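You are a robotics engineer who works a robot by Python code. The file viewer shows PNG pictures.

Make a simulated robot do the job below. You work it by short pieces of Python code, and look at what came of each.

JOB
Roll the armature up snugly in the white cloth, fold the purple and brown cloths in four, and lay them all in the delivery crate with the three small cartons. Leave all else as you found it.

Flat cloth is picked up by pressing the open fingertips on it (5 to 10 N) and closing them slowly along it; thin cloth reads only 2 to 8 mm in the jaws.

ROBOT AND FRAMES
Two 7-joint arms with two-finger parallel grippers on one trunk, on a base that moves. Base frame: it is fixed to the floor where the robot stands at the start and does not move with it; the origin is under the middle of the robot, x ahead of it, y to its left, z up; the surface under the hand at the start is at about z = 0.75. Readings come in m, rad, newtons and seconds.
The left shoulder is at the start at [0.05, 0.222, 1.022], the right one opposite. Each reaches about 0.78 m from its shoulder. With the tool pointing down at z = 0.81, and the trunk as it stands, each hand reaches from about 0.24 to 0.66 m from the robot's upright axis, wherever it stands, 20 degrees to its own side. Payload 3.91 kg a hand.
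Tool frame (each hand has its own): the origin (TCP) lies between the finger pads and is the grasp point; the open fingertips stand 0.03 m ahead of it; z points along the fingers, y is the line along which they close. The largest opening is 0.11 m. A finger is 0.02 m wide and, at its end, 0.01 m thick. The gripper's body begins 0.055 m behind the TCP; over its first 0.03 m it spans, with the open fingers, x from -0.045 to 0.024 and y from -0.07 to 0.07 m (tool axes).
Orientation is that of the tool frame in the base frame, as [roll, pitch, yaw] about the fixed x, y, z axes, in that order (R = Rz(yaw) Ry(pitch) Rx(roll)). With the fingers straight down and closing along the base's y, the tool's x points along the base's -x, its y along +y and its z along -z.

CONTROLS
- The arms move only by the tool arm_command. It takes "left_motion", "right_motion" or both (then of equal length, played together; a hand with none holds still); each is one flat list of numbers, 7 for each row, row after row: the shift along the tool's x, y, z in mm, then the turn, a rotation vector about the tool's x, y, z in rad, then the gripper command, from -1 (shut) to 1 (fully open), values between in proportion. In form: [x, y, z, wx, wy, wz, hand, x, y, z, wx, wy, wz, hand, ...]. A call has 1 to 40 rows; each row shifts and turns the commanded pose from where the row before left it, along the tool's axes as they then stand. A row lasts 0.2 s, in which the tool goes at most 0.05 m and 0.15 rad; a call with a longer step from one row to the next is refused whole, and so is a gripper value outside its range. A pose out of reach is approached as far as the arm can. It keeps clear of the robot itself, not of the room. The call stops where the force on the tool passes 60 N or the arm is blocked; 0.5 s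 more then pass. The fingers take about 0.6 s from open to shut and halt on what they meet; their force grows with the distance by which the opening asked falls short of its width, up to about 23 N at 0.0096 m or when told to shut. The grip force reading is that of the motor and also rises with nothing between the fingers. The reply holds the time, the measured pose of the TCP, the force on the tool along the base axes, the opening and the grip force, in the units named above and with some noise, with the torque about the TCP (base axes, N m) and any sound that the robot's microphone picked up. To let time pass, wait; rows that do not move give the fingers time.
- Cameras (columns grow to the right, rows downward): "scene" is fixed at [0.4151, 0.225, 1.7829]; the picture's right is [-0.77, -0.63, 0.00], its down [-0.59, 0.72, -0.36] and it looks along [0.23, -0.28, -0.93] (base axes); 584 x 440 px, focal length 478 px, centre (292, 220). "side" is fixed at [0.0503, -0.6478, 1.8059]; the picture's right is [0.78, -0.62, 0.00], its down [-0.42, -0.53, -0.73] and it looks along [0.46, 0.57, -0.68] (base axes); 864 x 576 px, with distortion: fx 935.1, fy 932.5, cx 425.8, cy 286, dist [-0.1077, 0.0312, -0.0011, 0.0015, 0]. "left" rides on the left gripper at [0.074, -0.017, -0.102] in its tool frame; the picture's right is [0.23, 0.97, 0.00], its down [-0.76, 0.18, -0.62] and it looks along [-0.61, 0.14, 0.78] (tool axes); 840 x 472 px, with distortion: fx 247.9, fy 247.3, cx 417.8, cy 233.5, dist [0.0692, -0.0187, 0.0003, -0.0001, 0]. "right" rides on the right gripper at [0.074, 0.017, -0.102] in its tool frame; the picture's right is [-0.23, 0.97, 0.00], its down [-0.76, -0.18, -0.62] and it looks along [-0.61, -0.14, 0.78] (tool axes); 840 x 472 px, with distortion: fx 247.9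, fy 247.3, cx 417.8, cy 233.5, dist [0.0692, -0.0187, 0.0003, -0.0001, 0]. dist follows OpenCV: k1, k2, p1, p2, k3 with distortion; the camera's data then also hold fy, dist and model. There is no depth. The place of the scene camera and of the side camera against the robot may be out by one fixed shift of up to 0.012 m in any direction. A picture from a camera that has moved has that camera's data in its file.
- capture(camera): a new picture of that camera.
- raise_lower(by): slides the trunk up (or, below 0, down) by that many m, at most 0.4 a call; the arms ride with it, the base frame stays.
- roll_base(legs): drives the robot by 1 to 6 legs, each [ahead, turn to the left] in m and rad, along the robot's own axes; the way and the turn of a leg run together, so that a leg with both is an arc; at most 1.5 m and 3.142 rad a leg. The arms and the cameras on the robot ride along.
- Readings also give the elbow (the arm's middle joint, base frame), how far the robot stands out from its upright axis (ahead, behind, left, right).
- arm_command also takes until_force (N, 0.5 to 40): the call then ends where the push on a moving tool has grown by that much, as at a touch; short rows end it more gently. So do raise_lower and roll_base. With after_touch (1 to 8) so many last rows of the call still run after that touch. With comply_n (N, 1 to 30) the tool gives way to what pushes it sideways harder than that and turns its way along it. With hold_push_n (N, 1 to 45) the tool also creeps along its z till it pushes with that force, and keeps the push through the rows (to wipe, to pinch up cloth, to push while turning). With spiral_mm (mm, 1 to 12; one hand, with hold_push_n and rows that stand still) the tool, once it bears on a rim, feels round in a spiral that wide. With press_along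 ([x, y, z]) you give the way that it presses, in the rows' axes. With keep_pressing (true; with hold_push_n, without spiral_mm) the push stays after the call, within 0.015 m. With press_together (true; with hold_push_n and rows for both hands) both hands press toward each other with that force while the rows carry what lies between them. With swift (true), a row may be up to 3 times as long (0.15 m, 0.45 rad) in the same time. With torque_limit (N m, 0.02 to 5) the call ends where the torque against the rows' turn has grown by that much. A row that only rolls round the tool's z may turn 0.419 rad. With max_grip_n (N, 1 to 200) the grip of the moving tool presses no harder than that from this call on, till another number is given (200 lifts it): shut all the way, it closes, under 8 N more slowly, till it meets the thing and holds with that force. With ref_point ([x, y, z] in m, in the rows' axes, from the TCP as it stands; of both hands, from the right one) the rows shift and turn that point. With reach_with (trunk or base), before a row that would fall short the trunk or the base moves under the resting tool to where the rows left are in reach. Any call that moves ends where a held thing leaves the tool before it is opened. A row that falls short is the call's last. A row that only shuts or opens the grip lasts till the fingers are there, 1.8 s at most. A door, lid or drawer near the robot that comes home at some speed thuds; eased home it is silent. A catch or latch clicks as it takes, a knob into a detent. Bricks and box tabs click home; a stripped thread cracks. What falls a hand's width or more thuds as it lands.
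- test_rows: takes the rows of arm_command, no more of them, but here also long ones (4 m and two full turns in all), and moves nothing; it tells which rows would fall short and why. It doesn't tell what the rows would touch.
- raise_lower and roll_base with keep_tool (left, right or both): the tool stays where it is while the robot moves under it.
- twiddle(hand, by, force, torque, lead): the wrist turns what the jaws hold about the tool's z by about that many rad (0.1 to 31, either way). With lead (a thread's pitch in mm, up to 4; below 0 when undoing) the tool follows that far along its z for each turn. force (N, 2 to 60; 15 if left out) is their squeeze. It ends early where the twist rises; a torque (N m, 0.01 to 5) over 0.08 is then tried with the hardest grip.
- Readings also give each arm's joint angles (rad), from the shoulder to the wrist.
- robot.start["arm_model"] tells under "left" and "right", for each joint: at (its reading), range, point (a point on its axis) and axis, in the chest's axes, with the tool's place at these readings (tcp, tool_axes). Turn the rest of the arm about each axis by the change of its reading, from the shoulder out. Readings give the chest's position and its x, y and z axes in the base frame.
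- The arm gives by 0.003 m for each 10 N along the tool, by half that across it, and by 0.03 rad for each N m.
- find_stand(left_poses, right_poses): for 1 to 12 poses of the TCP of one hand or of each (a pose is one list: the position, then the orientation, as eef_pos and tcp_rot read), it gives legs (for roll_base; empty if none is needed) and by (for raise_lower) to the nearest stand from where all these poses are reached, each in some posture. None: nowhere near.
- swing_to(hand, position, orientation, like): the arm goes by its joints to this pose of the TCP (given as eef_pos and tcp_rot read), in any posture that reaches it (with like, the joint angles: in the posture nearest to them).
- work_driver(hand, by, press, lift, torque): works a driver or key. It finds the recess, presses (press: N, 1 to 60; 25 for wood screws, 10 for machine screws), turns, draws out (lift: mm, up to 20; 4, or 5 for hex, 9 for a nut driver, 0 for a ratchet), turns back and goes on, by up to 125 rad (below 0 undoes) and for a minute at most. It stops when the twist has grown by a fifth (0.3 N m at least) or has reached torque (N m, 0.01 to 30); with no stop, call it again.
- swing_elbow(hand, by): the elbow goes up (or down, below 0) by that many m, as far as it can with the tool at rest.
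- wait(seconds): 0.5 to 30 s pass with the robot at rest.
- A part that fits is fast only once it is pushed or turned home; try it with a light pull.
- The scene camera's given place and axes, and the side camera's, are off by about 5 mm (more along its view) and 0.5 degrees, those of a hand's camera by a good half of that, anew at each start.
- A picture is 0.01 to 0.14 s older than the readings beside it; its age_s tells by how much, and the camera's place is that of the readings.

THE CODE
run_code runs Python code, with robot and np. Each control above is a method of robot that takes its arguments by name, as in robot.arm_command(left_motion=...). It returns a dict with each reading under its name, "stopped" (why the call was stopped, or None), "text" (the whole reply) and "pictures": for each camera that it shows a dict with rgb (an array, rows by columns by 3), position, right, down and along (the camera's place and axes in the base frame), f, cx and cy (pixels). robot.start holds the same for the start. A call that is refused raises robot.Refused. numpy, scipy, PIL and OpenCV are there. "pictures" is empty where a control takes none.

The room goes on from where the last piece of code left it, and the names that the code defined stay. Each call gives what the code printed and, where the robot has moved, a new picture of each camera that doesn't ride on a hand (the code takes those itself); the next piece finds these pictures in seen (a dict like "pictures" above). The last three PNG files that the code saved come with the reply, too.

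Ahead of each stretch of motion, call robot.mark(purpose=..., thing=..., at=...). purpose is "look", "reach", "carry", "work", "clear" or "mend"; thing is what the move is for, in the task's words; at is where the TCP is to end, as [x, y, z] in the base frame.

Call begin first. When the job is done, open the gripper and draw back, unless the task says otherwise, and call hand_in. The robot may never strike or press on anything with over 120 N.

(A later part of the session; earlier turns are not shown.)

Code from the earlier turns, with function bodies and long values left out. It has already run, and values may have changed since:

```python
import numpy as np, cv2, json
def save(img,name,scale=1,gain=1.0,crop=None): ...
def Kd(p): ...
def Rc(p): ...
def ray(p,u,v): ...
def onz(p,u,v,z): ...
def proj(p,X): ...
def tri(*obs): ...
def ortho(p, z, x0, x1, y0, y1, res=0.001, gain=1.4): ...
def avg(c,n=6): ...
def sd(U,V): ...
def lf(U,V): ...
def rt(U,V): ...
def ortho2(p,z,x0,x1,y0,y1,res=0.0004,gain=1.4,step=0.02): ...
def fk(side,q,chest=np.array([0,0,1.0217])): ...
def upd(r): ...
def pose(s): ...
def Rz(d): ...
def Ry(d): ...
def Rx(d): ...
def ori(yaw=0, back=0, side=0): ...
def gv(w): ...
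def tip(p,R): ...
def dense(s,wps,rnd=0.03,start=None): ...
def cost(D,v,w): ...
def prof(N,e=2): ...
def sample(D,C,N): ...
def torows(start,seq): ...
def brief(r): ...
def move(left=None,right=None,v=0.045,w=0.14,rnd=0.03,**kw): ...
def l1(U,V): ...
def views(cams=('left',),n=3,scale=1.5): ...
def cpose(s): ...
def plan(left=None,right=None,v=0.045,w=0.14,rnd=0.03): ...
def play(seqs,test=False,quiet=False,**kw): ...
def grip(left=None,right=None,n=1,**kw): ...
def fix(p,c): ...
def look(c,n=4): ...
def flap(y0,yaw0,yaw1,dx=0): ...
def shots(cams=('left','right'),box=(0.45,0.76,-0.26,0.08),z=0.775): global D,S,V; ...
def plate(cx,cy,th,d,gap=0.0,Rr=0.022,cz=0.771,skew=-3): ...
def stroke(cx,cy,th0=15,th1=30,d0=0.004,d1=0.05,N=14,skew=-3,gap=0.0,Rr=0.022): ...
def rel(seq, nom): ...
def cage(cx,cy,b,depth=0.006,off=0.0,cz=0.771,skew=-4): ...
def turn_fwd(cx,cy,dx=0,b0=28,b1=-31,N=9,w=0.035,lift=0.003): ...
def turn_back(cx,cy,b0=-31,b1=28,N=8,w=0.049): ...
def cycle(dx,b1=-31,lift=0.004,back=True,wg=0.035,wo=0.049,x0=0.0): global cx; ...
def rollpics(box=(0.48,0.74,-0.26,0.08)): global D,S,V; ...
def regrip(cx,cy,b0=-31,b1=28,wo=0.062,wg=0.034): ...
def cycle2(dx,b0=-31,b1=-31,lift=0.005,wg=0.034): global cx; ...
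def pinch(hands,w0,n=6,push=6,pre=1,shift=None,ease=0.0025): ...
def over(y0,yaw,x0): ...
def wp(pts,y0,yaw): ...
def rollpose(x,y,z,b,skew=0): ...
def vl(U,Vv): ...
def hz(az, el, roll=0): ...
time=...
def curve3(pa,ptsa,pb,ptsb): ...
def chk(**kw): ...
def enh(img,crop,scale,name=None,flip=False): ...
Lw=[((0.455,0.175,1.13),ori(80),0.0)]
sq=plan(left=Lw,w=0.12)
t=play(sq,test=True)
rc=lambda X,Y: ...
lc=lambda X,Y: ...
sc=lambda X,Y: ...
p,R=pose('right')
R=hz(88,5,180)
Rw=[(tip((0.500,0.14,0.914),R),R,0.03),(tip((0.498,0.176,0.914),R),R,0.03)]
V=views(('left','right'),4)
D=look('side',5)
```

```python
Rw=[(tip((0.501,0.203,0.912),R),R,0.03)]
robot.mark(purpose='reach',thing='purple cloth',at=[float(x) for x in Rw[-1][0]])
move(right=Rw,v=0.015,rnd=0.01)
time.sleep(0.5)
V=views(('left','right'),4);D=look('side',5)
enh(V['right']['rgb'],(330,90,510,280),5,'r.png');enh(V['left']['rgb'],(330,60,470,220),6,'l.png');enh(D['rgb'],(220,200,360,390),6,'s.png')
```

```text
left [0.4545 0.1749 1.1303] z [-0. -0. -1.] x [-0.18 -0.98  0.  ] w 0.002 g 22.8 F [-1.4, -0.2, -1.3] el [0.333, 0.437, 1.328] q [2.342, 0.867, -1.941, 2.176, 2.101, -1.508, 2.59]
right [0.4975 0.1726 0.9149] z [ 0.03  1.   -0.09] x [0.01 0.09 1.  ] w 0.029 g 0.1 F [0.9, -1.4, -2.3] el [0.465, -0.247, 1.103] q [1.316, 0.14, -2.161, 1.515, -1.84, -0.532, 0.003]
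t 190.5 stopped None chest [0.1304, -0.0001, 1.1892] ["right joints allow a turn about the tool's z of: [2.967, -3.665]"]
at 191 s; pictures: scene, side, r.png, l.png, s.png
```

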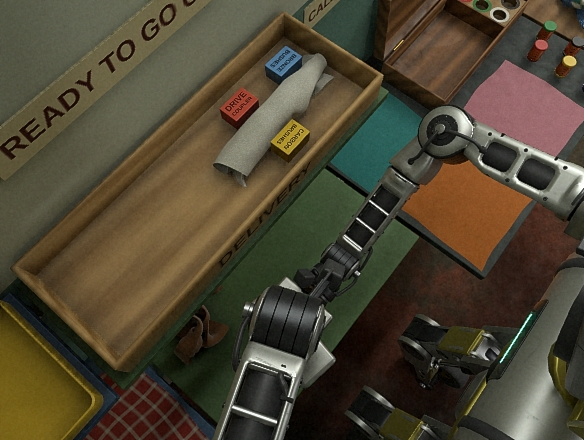

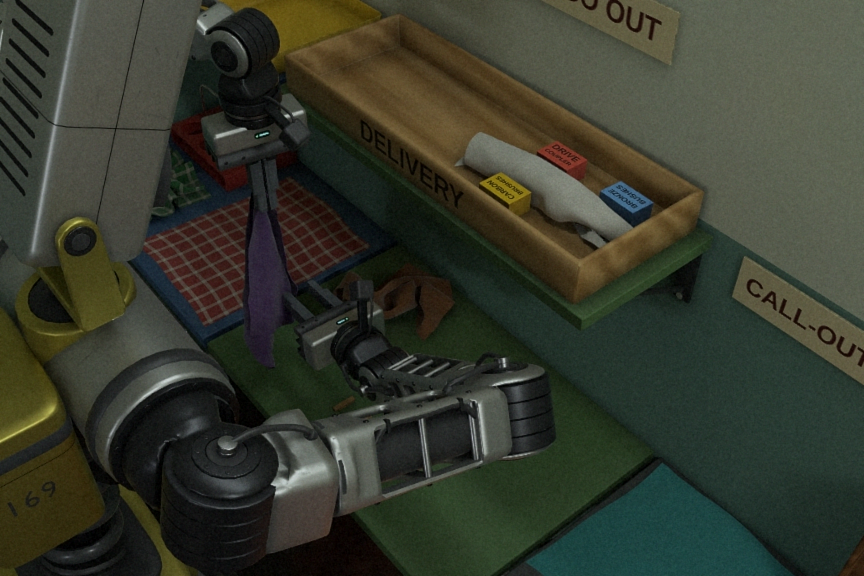

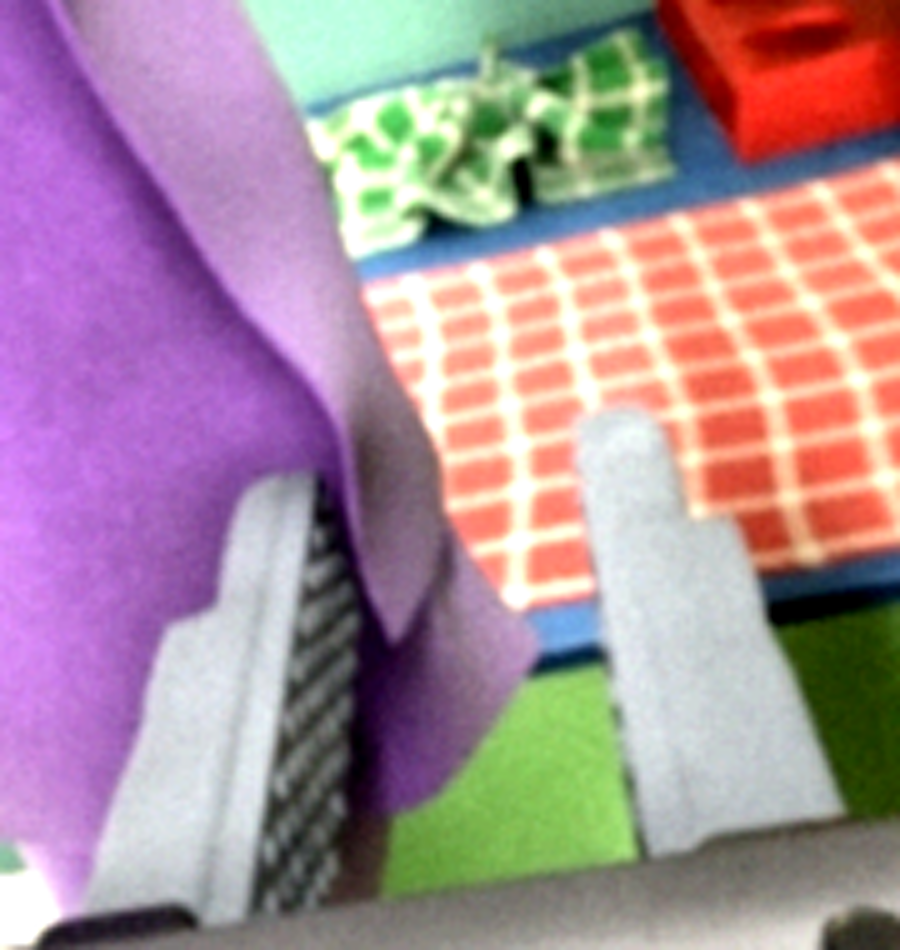

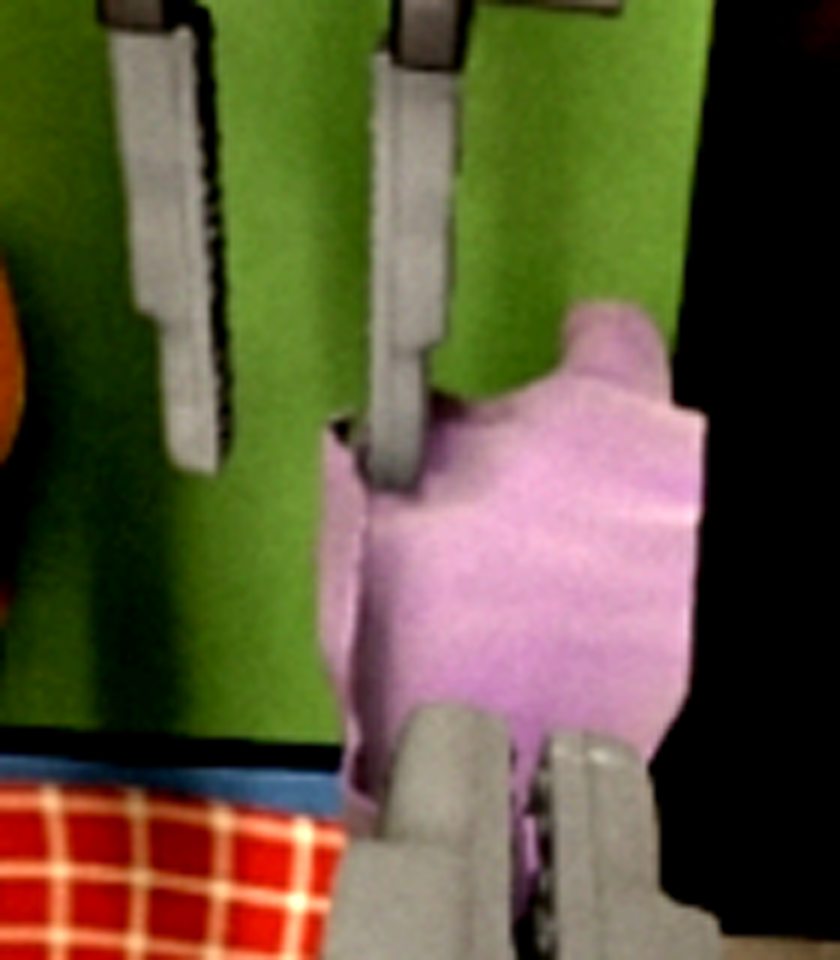

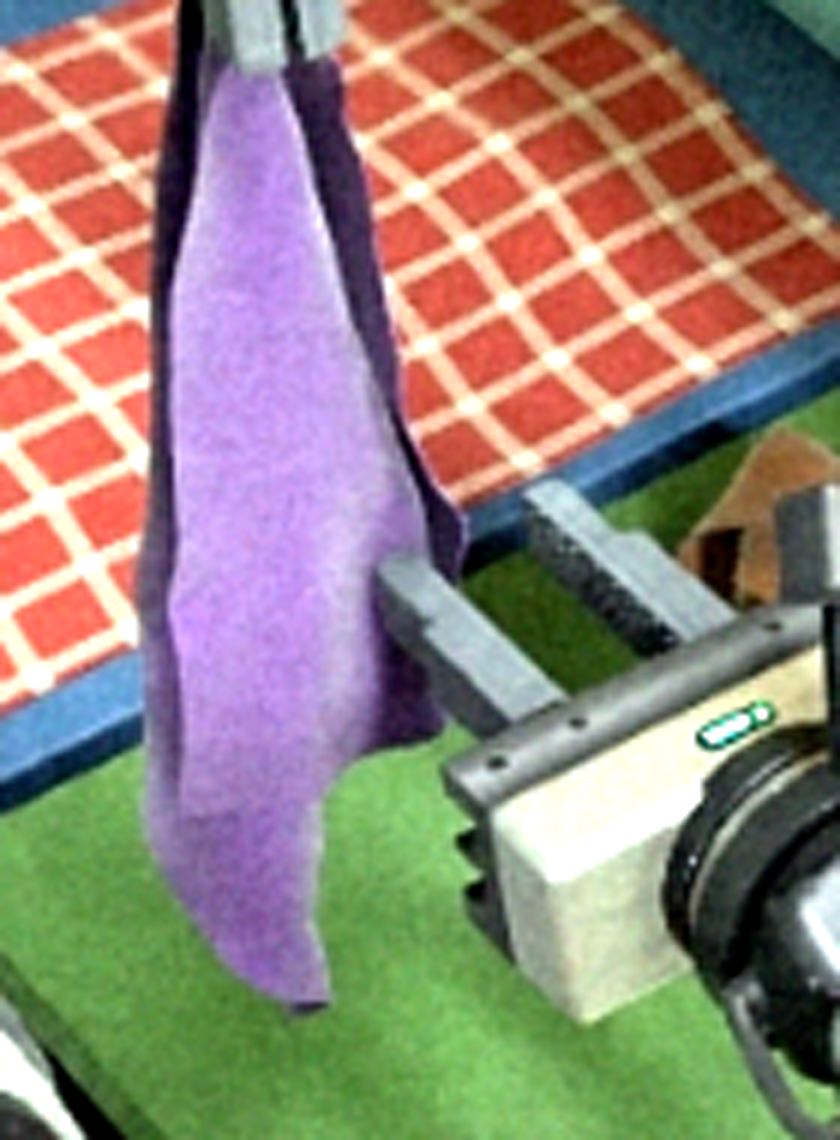

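```python
print('corner',tri((V['right'],330+395/5,90+645/5),(V['left'],330+330/6,60+428/6)))
Rw=[(tip((0.504,0.232,0.909),R),R,0.03)]
robot.mark(purpose='reach',thing='purple cloth',at=[float(x) for x in Rw[-1][0]])
move(right=Rw,v=0.015,rnd=0.01)
time.sleep(0.5)
V=views(('left','right'),4);D=look('side',5)
enh(V['right']['rgb'],(330,90,510,280),5,'r.png');enh(V['left']['rgb'],(330,60,470,220),6,'l.png');enh(D['rgb'],(220,200,360,390),6,'s.png')
```

```text
corner (array([0.4923, 0.1971, 0.9008]), [0.003, 0.003])
left [0.4545 0.1749 1.1303] z [-0. -0. -1.] x [-0.18 -0.98  0.  ] w 0.002 g 23.2 F [-1.4, -0.1, -1.2] el [0.333, 0.437, 1.328] q [2.342, 0.867, -1.941, 2.176, 2.101, -1.508, 2.59]
right [0.5004 0.2009 0.912 ] z [ 0.03  1.   -0.09] x [0.01 0.09 1.  ] w 0.029 g 0.1 F [0.2, -2.5, -0.9] el [0.464, -0.221, 1.097] q [1.292, 0.052, -2.145, 1.419, -1.836, -0.518, 0.03]
t 192.2 stopped None chest [0.1304, -0.0001, 1.1892] ["right joints allow a turn about the tool's z of: [2.967, -3.665]"]
at 193 s; pictures: scene, side, r.png, l.png, s.png
```

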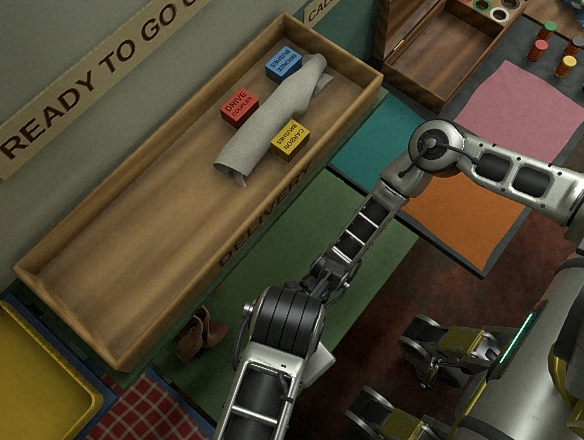

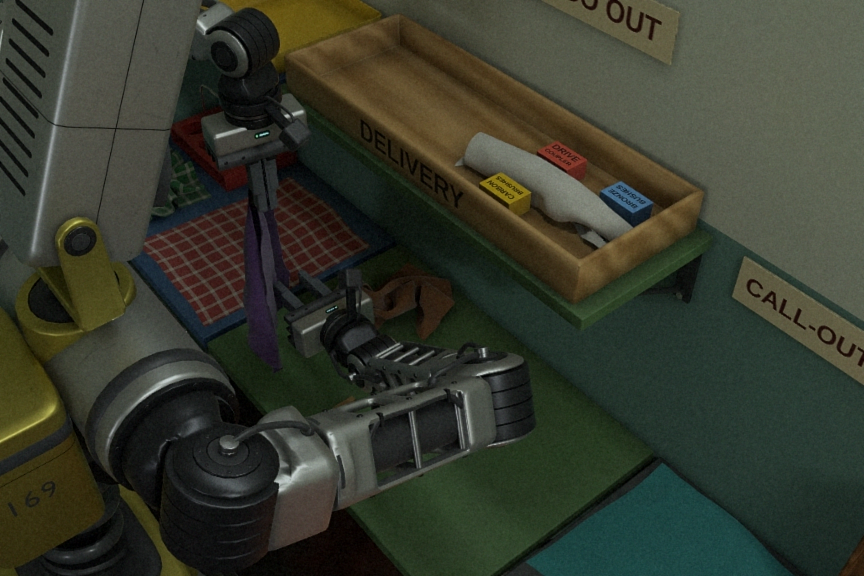

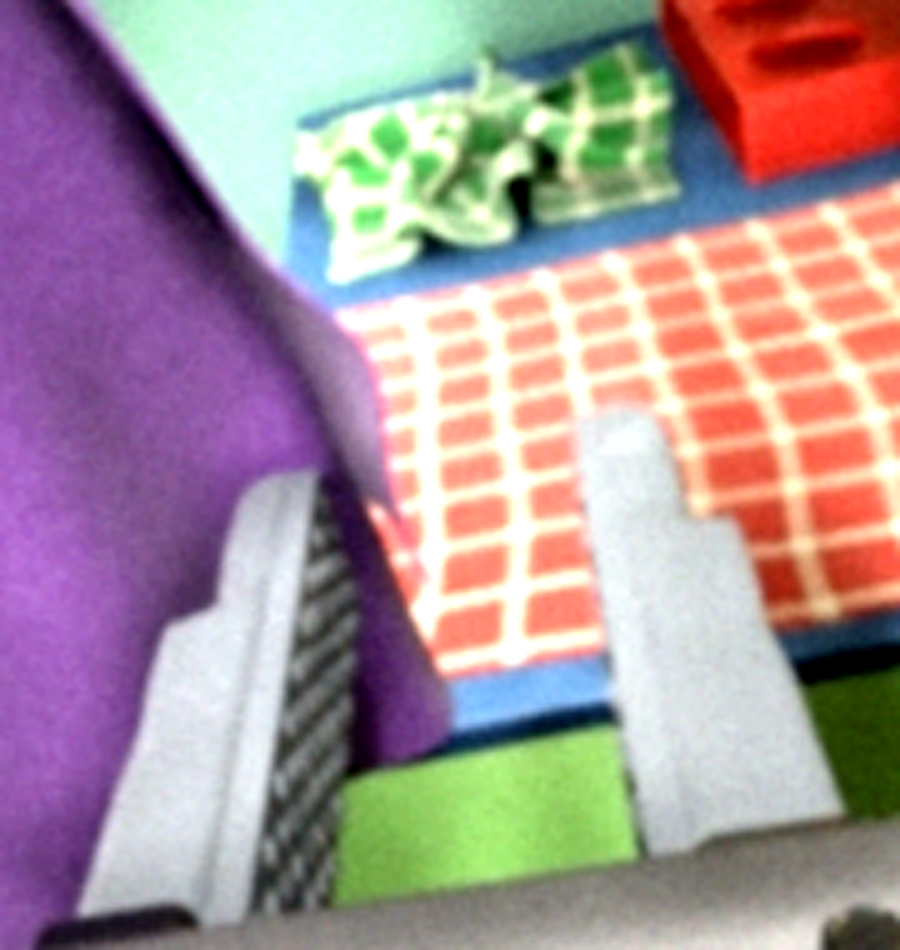

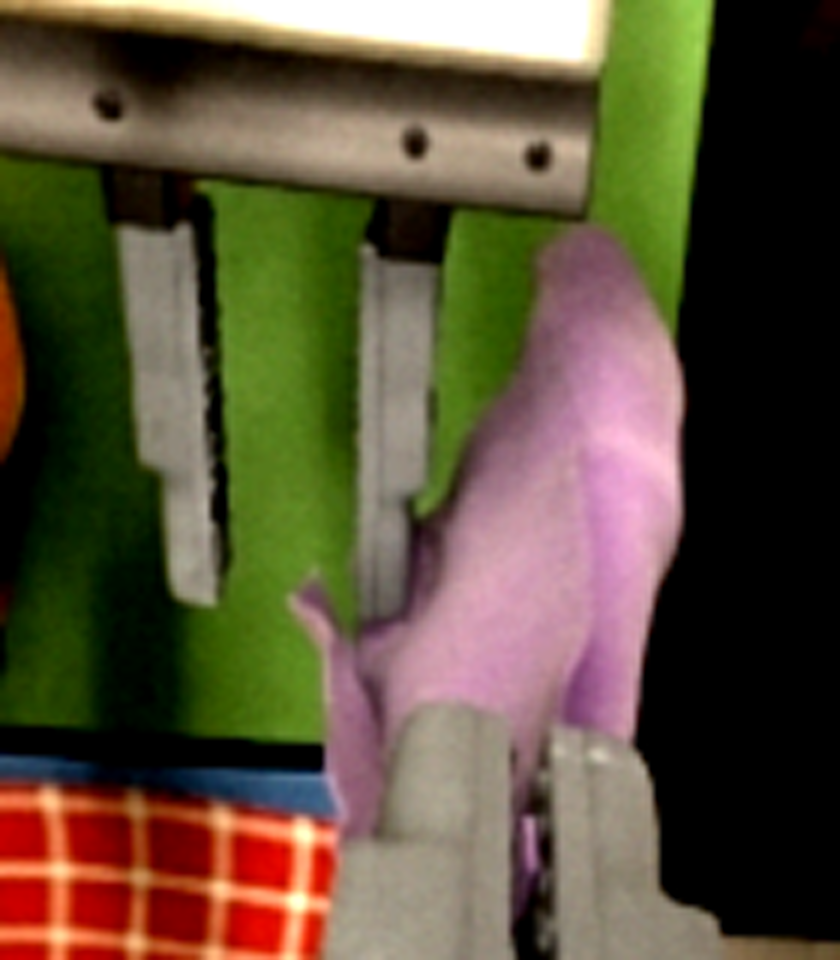

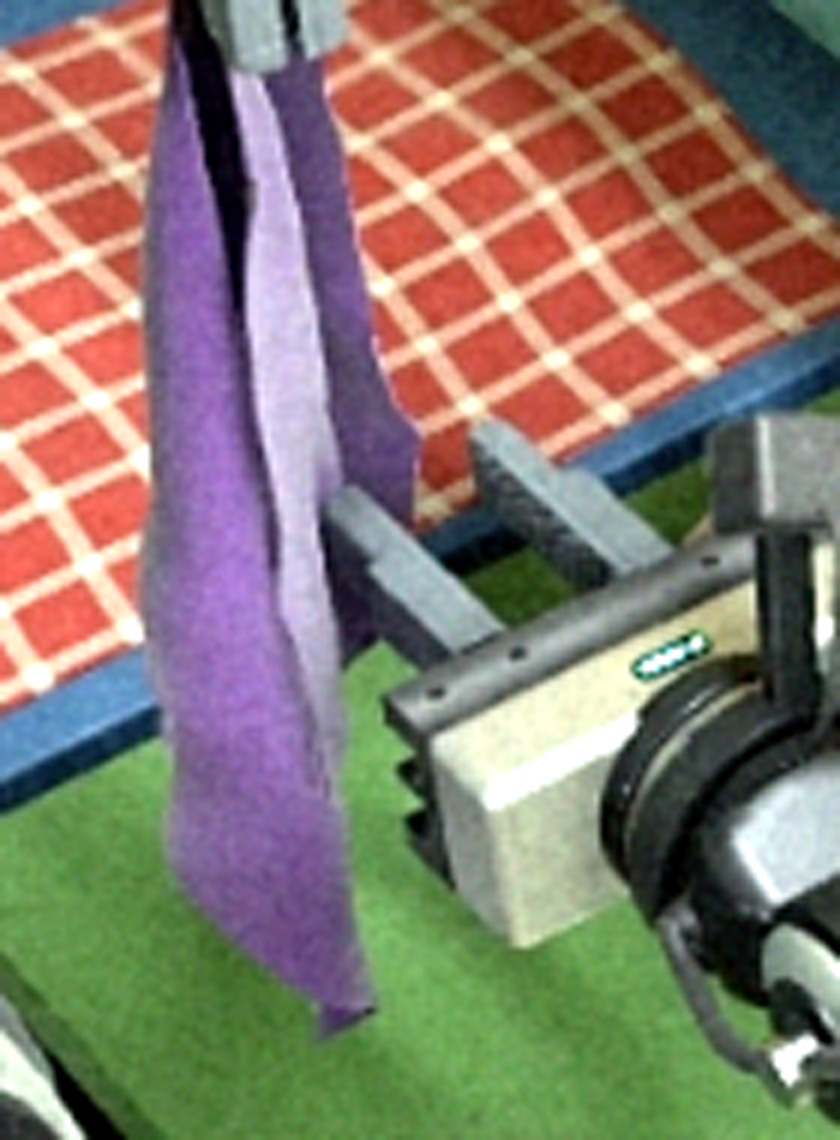

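```python
rc=lambda X,Y:(330+X/5,90+Y/5);lc=lambda X,Y:(330+X/6,60+Y/6);sc=lambda X,Y:(220+X/6,200+Y/6)
print('corner',tri((V['right'],*rc(425,585)),(V['left'],*lc(315,568))))
print('kink',tri((V['right'],*rc(372,355)),(V['left'],*lc(290,600)),(D,*sc(418,435))))
print('2nd tip',tri((V['right'],*rc(455,730)),(D,*sc(378,640))))
save(V['right']['rgb'],'r.png',8,1.3,crop=(370,130,470,250))
```

```text
corner (array([0.4986, 0.2272, 0.904 ]), [0.0006, 0.0006])
kink (array([0.4997, 0.2225, 0.9348]), [0.0017, 0.001, 0.0023])
2nd tip (array([0.4923, 0.2472, 0.8553]), [0.0033, 0.0033])
at 193 s; pictures: r.png
```

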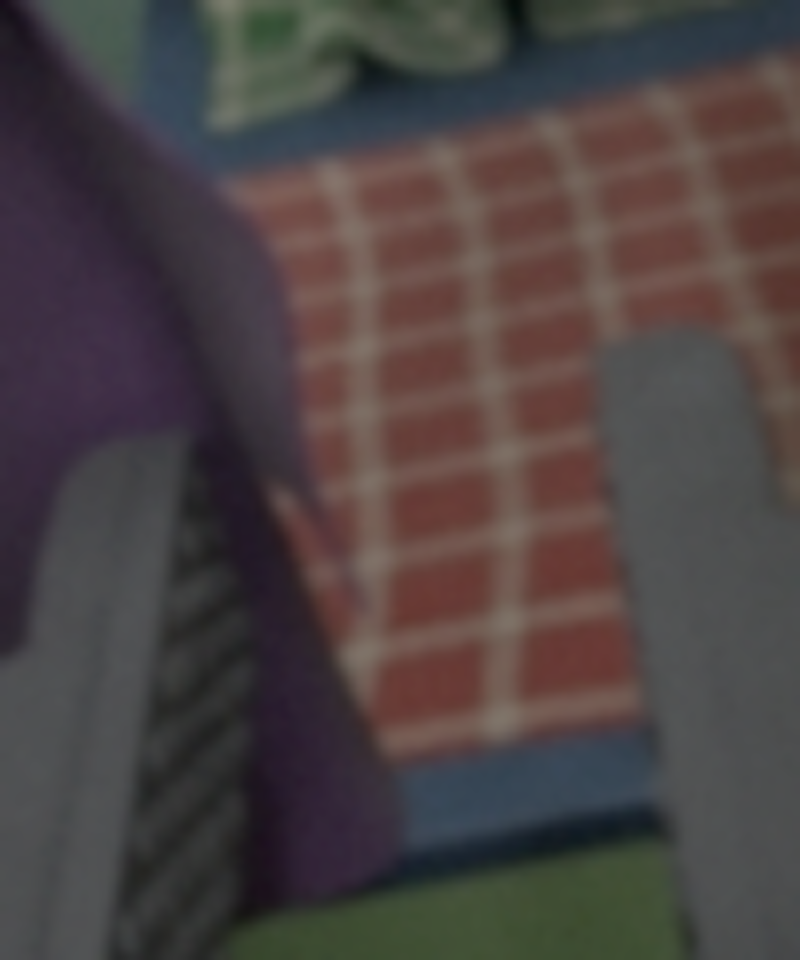

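```python
Lw=[((0.475,0.17,1.128),ori(45),0.0)]
robot.mark(purpose='work',thing='purple cloth',at=[0.475,0.17,1.128])
move(left=Lw,w=0.12)
time.sleep(0.5)
V=views(('left','right'),4);D=look('side',5)
enh(V['right']['rgb'],(330,90,510,280),5,'r.png');enh(V['left']['rgb'],(330,60,470,220),6,'l.png');enh(D['rgb'],(220,200,360,390),6,'s.png')
```

```text
left [0.4744 0.1703 1.1283] z [ 0.  0. -1.] x [-0.71 -0.71 -0.  ] w 0.002 g 23.0 F [-1.1, 0.3, -0.2] el [0.35, 0.431, 1.318] q [2.246, 0.84, -1.873, 2.105, 2.054, -1.541, 1.976]
right [0.5005 0.2012 0.9119] z [ 0.03  1.   -0.09] x [0.01 0.09 1.  ] w 0.029 g 0.0 F [0.2, -2.5, -1.2] el [0.464, -0.221, 1.097] q [1.292, 0.052, -2.145, 1.419, -1.836, -0.518, 0.03]
t 194.9 stopped None chest [0.1305, 0.0001, 1.1892] ["left joints allow a turn about the tool's z of: [5.061, -1.396]"]
at 195 s; pictures: scene, side, r.png, l.png, s.png
```

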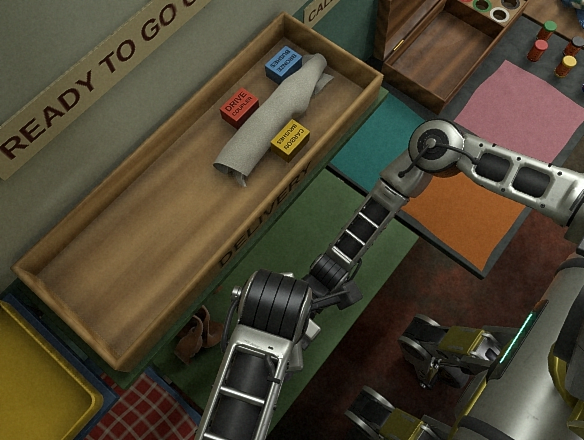

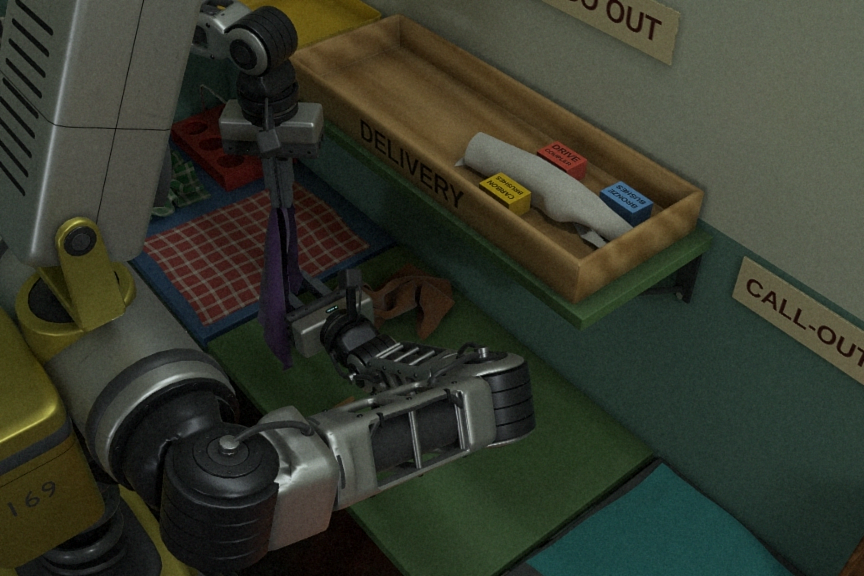

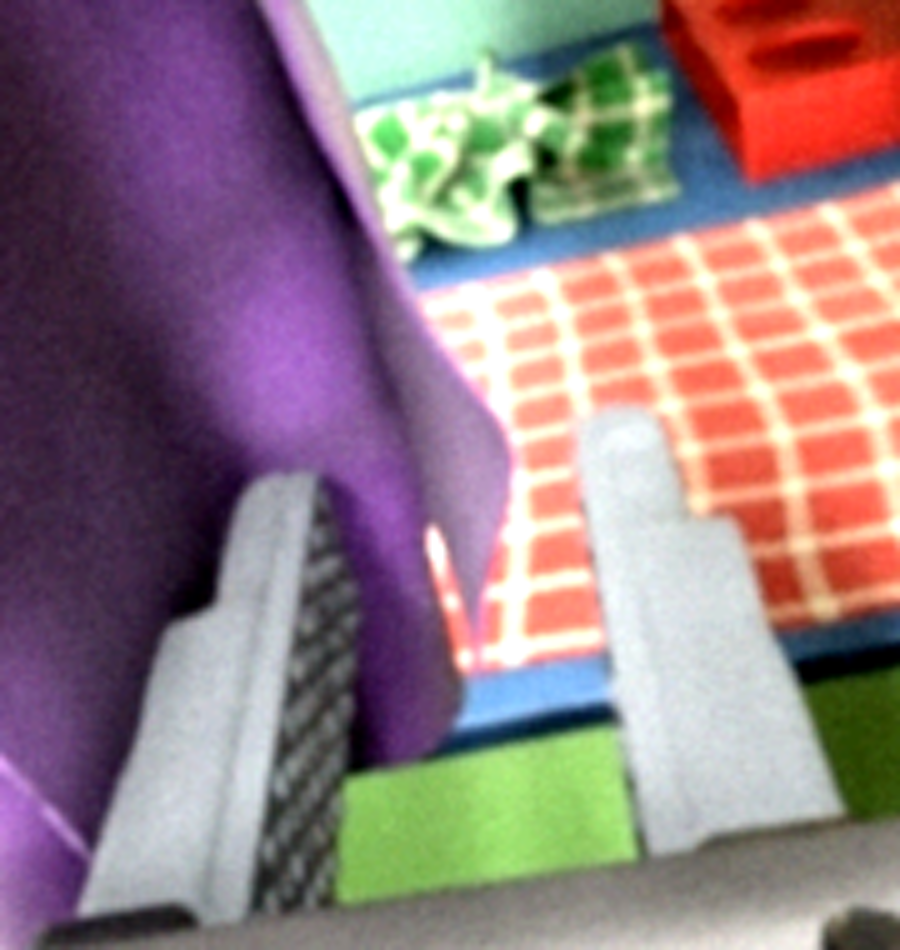

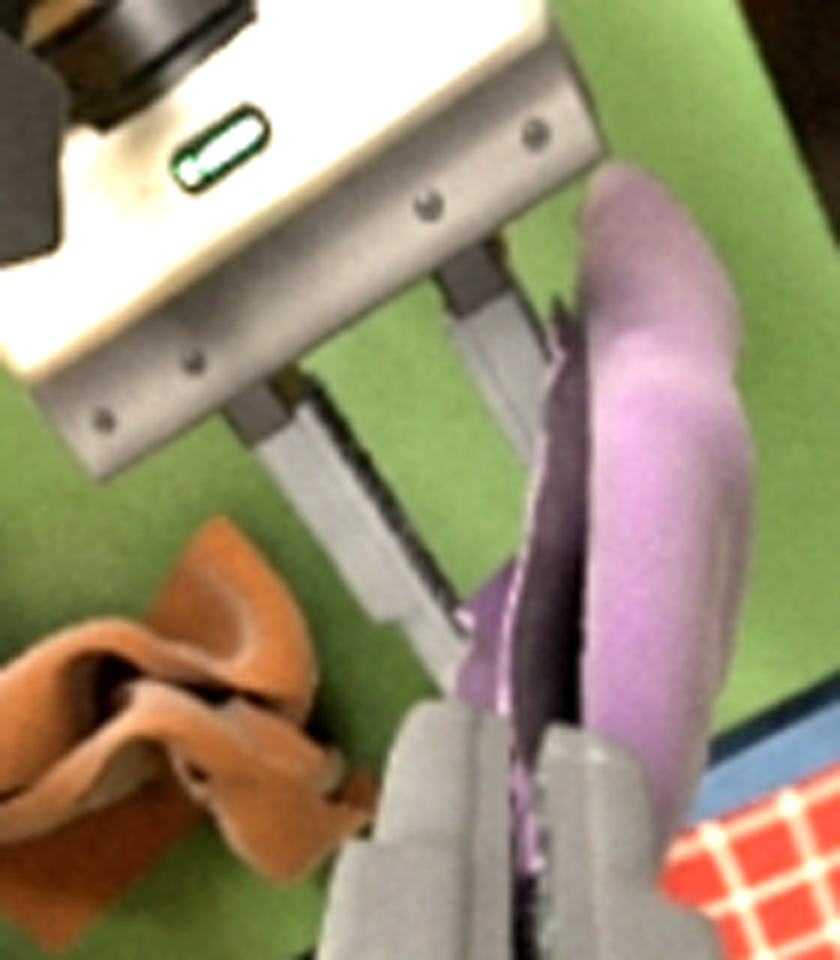

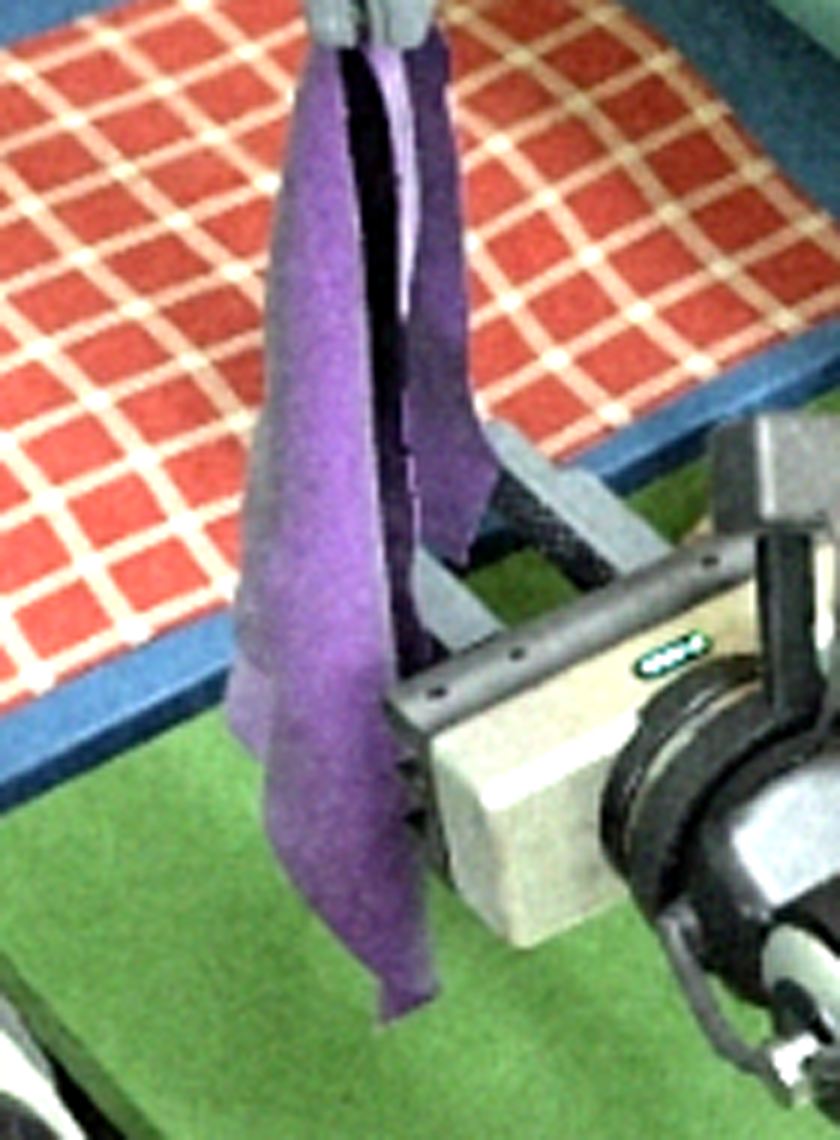

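```python
print('corner',tri((V['right'],*rc(478,668)),(D,*sc(465,567))))
print('kink',tri((V['right'],*rc(510,450)),(D,*sc(502,470))))
p,R=cpose('right')
robot.mark(purpose='reach',thing='purple cloth',at=[float(x) for x in p])
play({'right':[(p+[0.002,0,0.001],R,0.015),(p+[0.004,0,0.002],R,0.0),(p+[0.004,0,0.002],R,0.0),(p+[0.004,0,0.002],R,0.0)]})
V=views(('left','right'),4);D=look('side',5)
enh(V['right']['rgb'],(330,90,510,280),5,'r.png');enh(V['left']['rgb'],(330,60,470,220),6,'l.png');enh(D['rgb'],(220,200,360,390),6,'s.png')
```

```text
corner (array([0.5022, 0.2153, 0.8962]), [0.0022, 0.0022])
kink (array([0.511 , 0.2056, 0.9299]), [0.0026, 0.0026])
left [0.4743 0.1701 1.1284] z [ 0.  0. -1.] x [-0.71 -0.71 -0.  ] w 0.002 g 22.9 F [-1.1, 0.3, -0.1] el [0.35, 0.431, 1.318] q [2.246, 0.84, -1.873, 2.105, 2.054, -1.541, 1.977]
right [0.5042 0.2016 0.9139] z [ 0.03  1.   -0.09] x [0.01 0.09 1.  ] w 0.0017 g 23.4 F [1.2, -1.5, -2.5] el [0.465, -0.219, 1.099] q [1.302, 0.047, -2.149, 1.408, -1.843, -0.524, 0.051]
t 196.3 stopped None chest [0.1304, 0.0, 1.1892] ["right joints allow a turn about the tool's z of: [2.967, -3.665]"]
at 197 s; pictures: scene, side, r.png, l.png, s.png
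```

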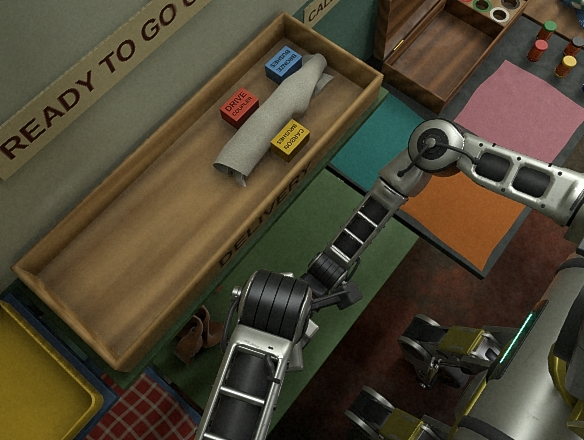

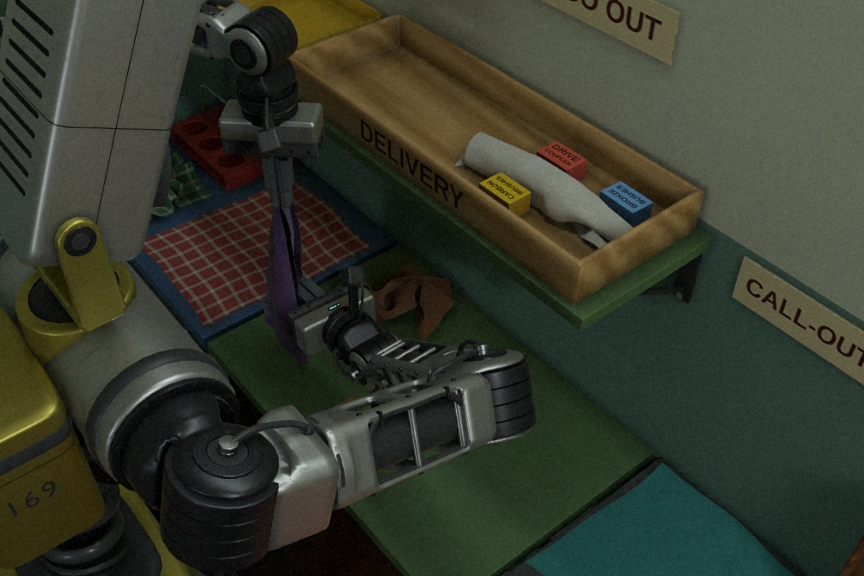

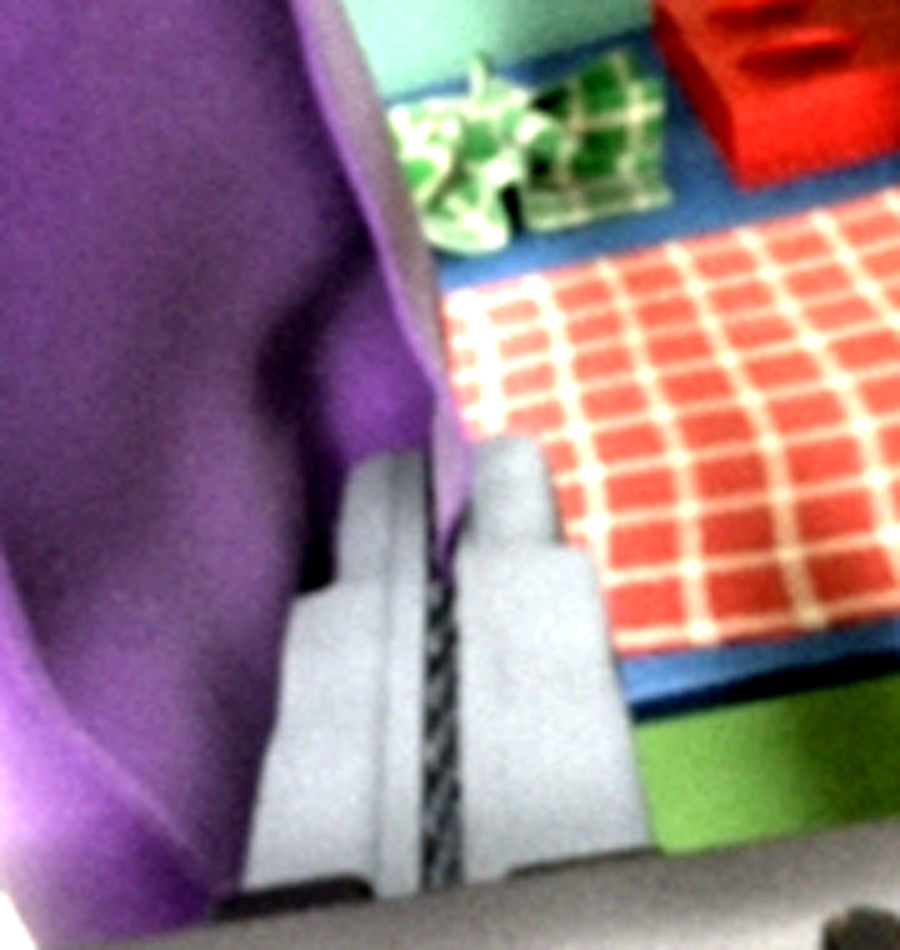

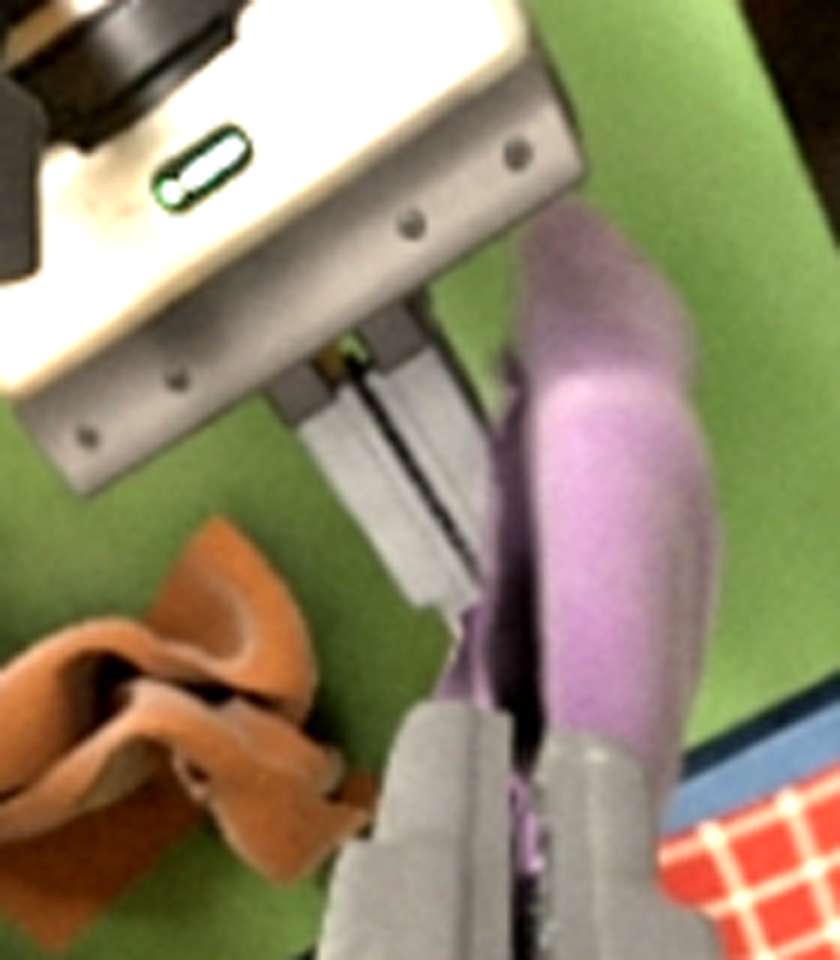

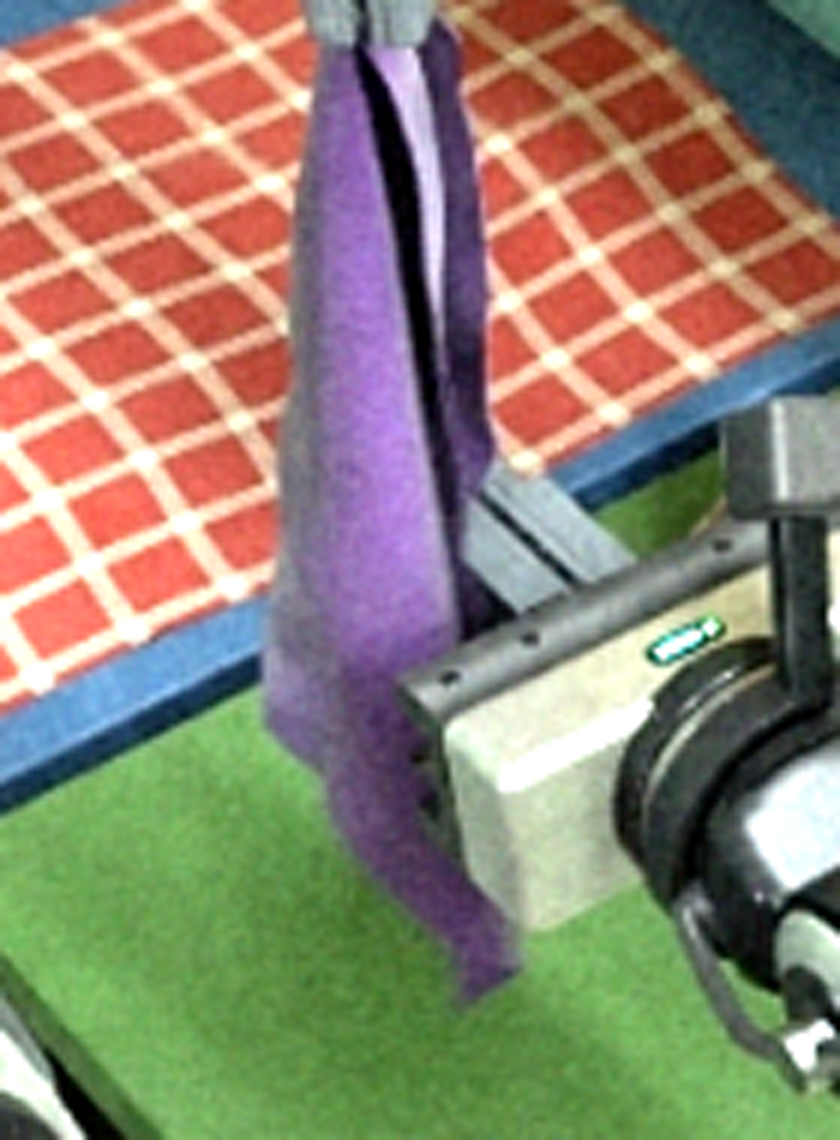

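```python
def tips(sq):
    return {s:np.array([p+0.025*R[:,2] for p,R,w in q]) for s,q in sq.items()}
Lw=[(tip((0.47,0.16,1.09),ori(0)),ori(0),0.0),(tip((0.46,0.11,1.06),ori(-50)),ori(-50),0.0),(tip((0.455,0.03,1.03),ori(-90)),ori(-90),0.0)]
Ra=hz(90,25,180);Rb=hz(90,55,180);Rc_=ori(-90,0,10)
Rw=[(tip((0.49,0.12,0.93),Ra),Ra,0.0),(tip((0.465,-0.025,0.975),Rb),Rb,0.0),(tip((0.455,-0.15,1.03),Rc_),Rc_,0.0)]
sq=plan(left=Lw,right=Rw,v=0.035,w=0.14)
T=tips(sq);print(np.linalg.norm(T['left']-T['right'],axis=1).round(3))
t=play(sq,test=True)
```

```text
[0.198 0.19  0.182 0.176 0.172 0.17  0.167 0.163 0.16  0.16  0.162 0.165
 0.169 0.169 0.169 0.172 0.175 0.179 0.181]
19 rows: right hand would fall short: row 12, 13, 14, 15, 16, 17, 18, 19 (row 12: joint 3, 5 at its end (1 is at the shoulder); short by 0.022 m and 0.07 rad; another posture of the arm reaches the last pose; with reach_with the robot looks for a place from which the rows are in reach)
at 197 s; pictures: scene, side
```

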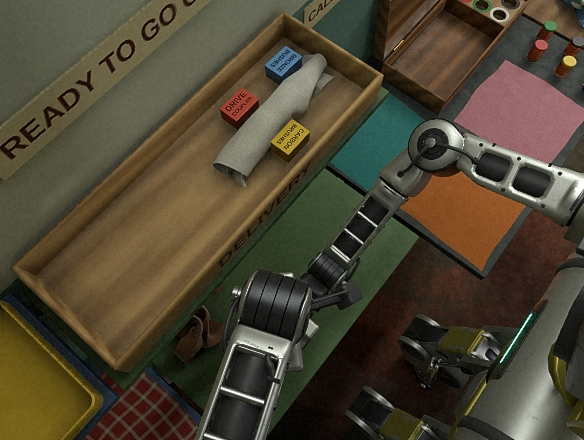

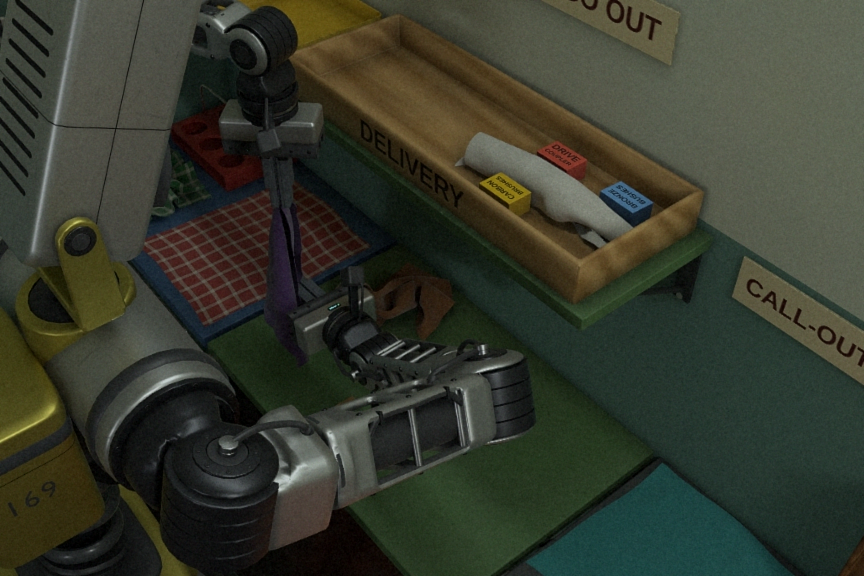

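```python
import itertools
for az,xr in itertools.product((60,75,90,105),(0.49,)):
    Ra=hz((az+90)/2,25,180);Rb=hz(az,55,180+(az-90)*0.5);Rc_=ori(-90,0,10)
    Rw=[(tip((0.49,0.12,0.93),Ra),Ra,0.0),(tip((xr,-0.025,0.975),Rb),Rb,0.0),(tip((0.47,-0.15,1.03),Rc_),Rc_,0.0)]
    print(az,xr,chk(left=Lw,right=Rw,v=0.035,w=0.14)[:170])
for el in (45,60,75):
    Ra=hz(88,el,180);Rb=hz(85,(el+80)/2,180);Rc_=ori(-90,0,10)
    Rw=[(tip((0.49,0.12,0.93),Ra),Ra,0.0),(tip((0.48,-0.025,0.975),Rb),Rb,0.0),(tip((0.47,-0.15,1.03),Rc_),Rc_,0.0)]
    print('el',el,chk(left=Lw,right=Rw,v=0.035,w=0.14)[:170])
```

```text
60 0.49 19 rows: every row is in reach
75 0.49 19 rows: every row is in reach
90 0.49 19 rows: right hand would fall short: row 12, 13, 14, 15, 16, 17, 18, 19 (row 12: joint 3, 5 at its end (1 is at the shoulder); short by 0.023 m and 0.087 rad; another po
105 0.49 19 rows: right hand would fall short: row 11, 12, 13, 14, 15, 16, 17, 18, 19 (row 11: joint 3, 5 at its end (1 is at the shoulder); short by 0.013 m and 0.052 rad; anothe
el 45 19 rows: every row is in reach
el 60 19 rows: every row is in reach
el 75 19 rows: right hand would fall short: row 10 (row 10: the arm would meet the other arm; short by 0.004 m and 0.017 rad; another posture of the arm reaches the last pose;
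at 197 s; pictures: scene, side
```

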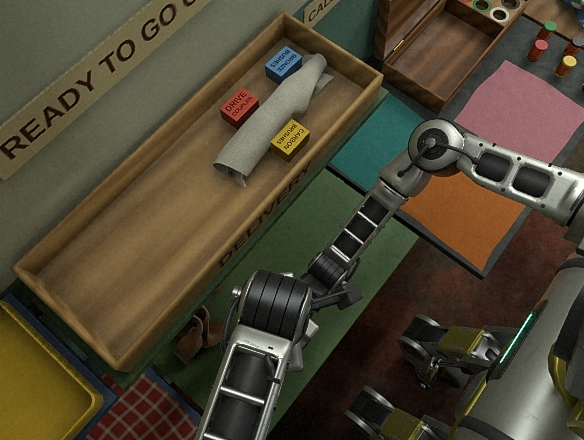

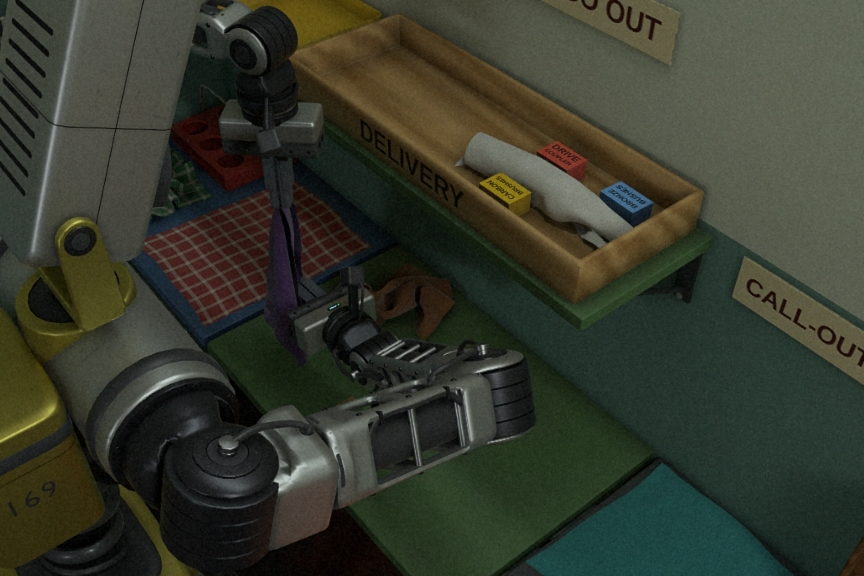

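```python
Lw=[(tip((0.47,0.16,1.09),ori(0)),ori(0),0.0),(tip((0.465,0.11,1.06),ori(-50)),ori(-50),0.0),(tip((0.46,0.03,1.03),ori(-90)),ori(-90),0.0)]
Ra=hz(86,47,180);Rb=hz(82,66,180);Rc_=ori(-90,0,10)
Rw=[(tip((0.495,0.12,0.935),Ra),Ra,0.0),(tip((0.48,-0.025,0.975),Rb),Rb,0.0),(tip((0.46,-0.15,1.03),Rc_),Rc_,0.0)]
ex=lambda y,sd:[(tip((0.60,y,0.86),ori(-90,35,sd)),ori(-90,35,sd),0.0),(tip((0.46,y,0.758),ori(-90,35,sd)),ori(-90,35,sd),0.0)]
print(chk(left=Lw+ex(0.03,0),right=Rw+ex(-0.16,5)))
sq=plan(left=Lw,right=Rw,v=0.035,w=0.14)
T=tips(sq);print(np.linalg.norm(T['left']-T['right'],axis=1).round(3))
t=play(sq,test=True)
if 'every row' in t['text']:
    robot.mark(purpose='work',thing='purple cloth',at=[float(x) for x in Rw[-1][0]])
    play(sq)
    time.sleep(1)
    V=views(('left','right'),4);D=look('side',5);S=look('scene')
    save(np.vstack([V[c]['rgb'] for c in('left','right')]),'l.png',1.5,1.3)
    save(D['rgb'],'s.png',3,1.6,crop=(220,200,600,576))
```

```text
27 rows: right hand would fall short: row 24, 25, 26, 27 (row 24: joint 5 at its end (1 is at the shoulder); short by 0.014 m and 0.017 rad; another posture of the arm reaches the last pose; with reach_with the robot looks for a place from which the rows are in reach)
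[0.199 0.193 0.185 0.178 0.172 0.167 0.162 0.155 0.15  0.148 0.149 0.154
 0.159 0.16  0.162 0.166 0.173 0.178 0.181]
19 rows: every row is in reach
left [0.4599 0.0297 1.0601] z [ 0.  0. -1.] x [-0.  1. -0.] w 0.002 g 23.3 F [-1.7, 1.0, -0.3] el [0.451, 0.317, 1.272] q [1.874, 0.391, -1.658, 2.025, 1.834, -1.478, 0.038]
right [ 0.4594 -0.1561  1.0606] z [-0.01  0.17 -0.99] x [-0.    0.99  0.17] w 0.0017 g 23.2 F [-0.9, -0.2, -0.8] el [0.336, -0.437, 1.325] q [2.349, 0.859, -2.218, 2.25, -1.11, 1.121, -0.431]
t 201.5 stopped None chest [0.1304, 0.0002, 1.1887] ["left joints allow a turn about the tool's z of: [2.967, -3.665]", "right joints allow a turn about the tool's z of: [3.491, -2.618]"]
at 204 s; pictures: scene, side, l.png, s.png
```

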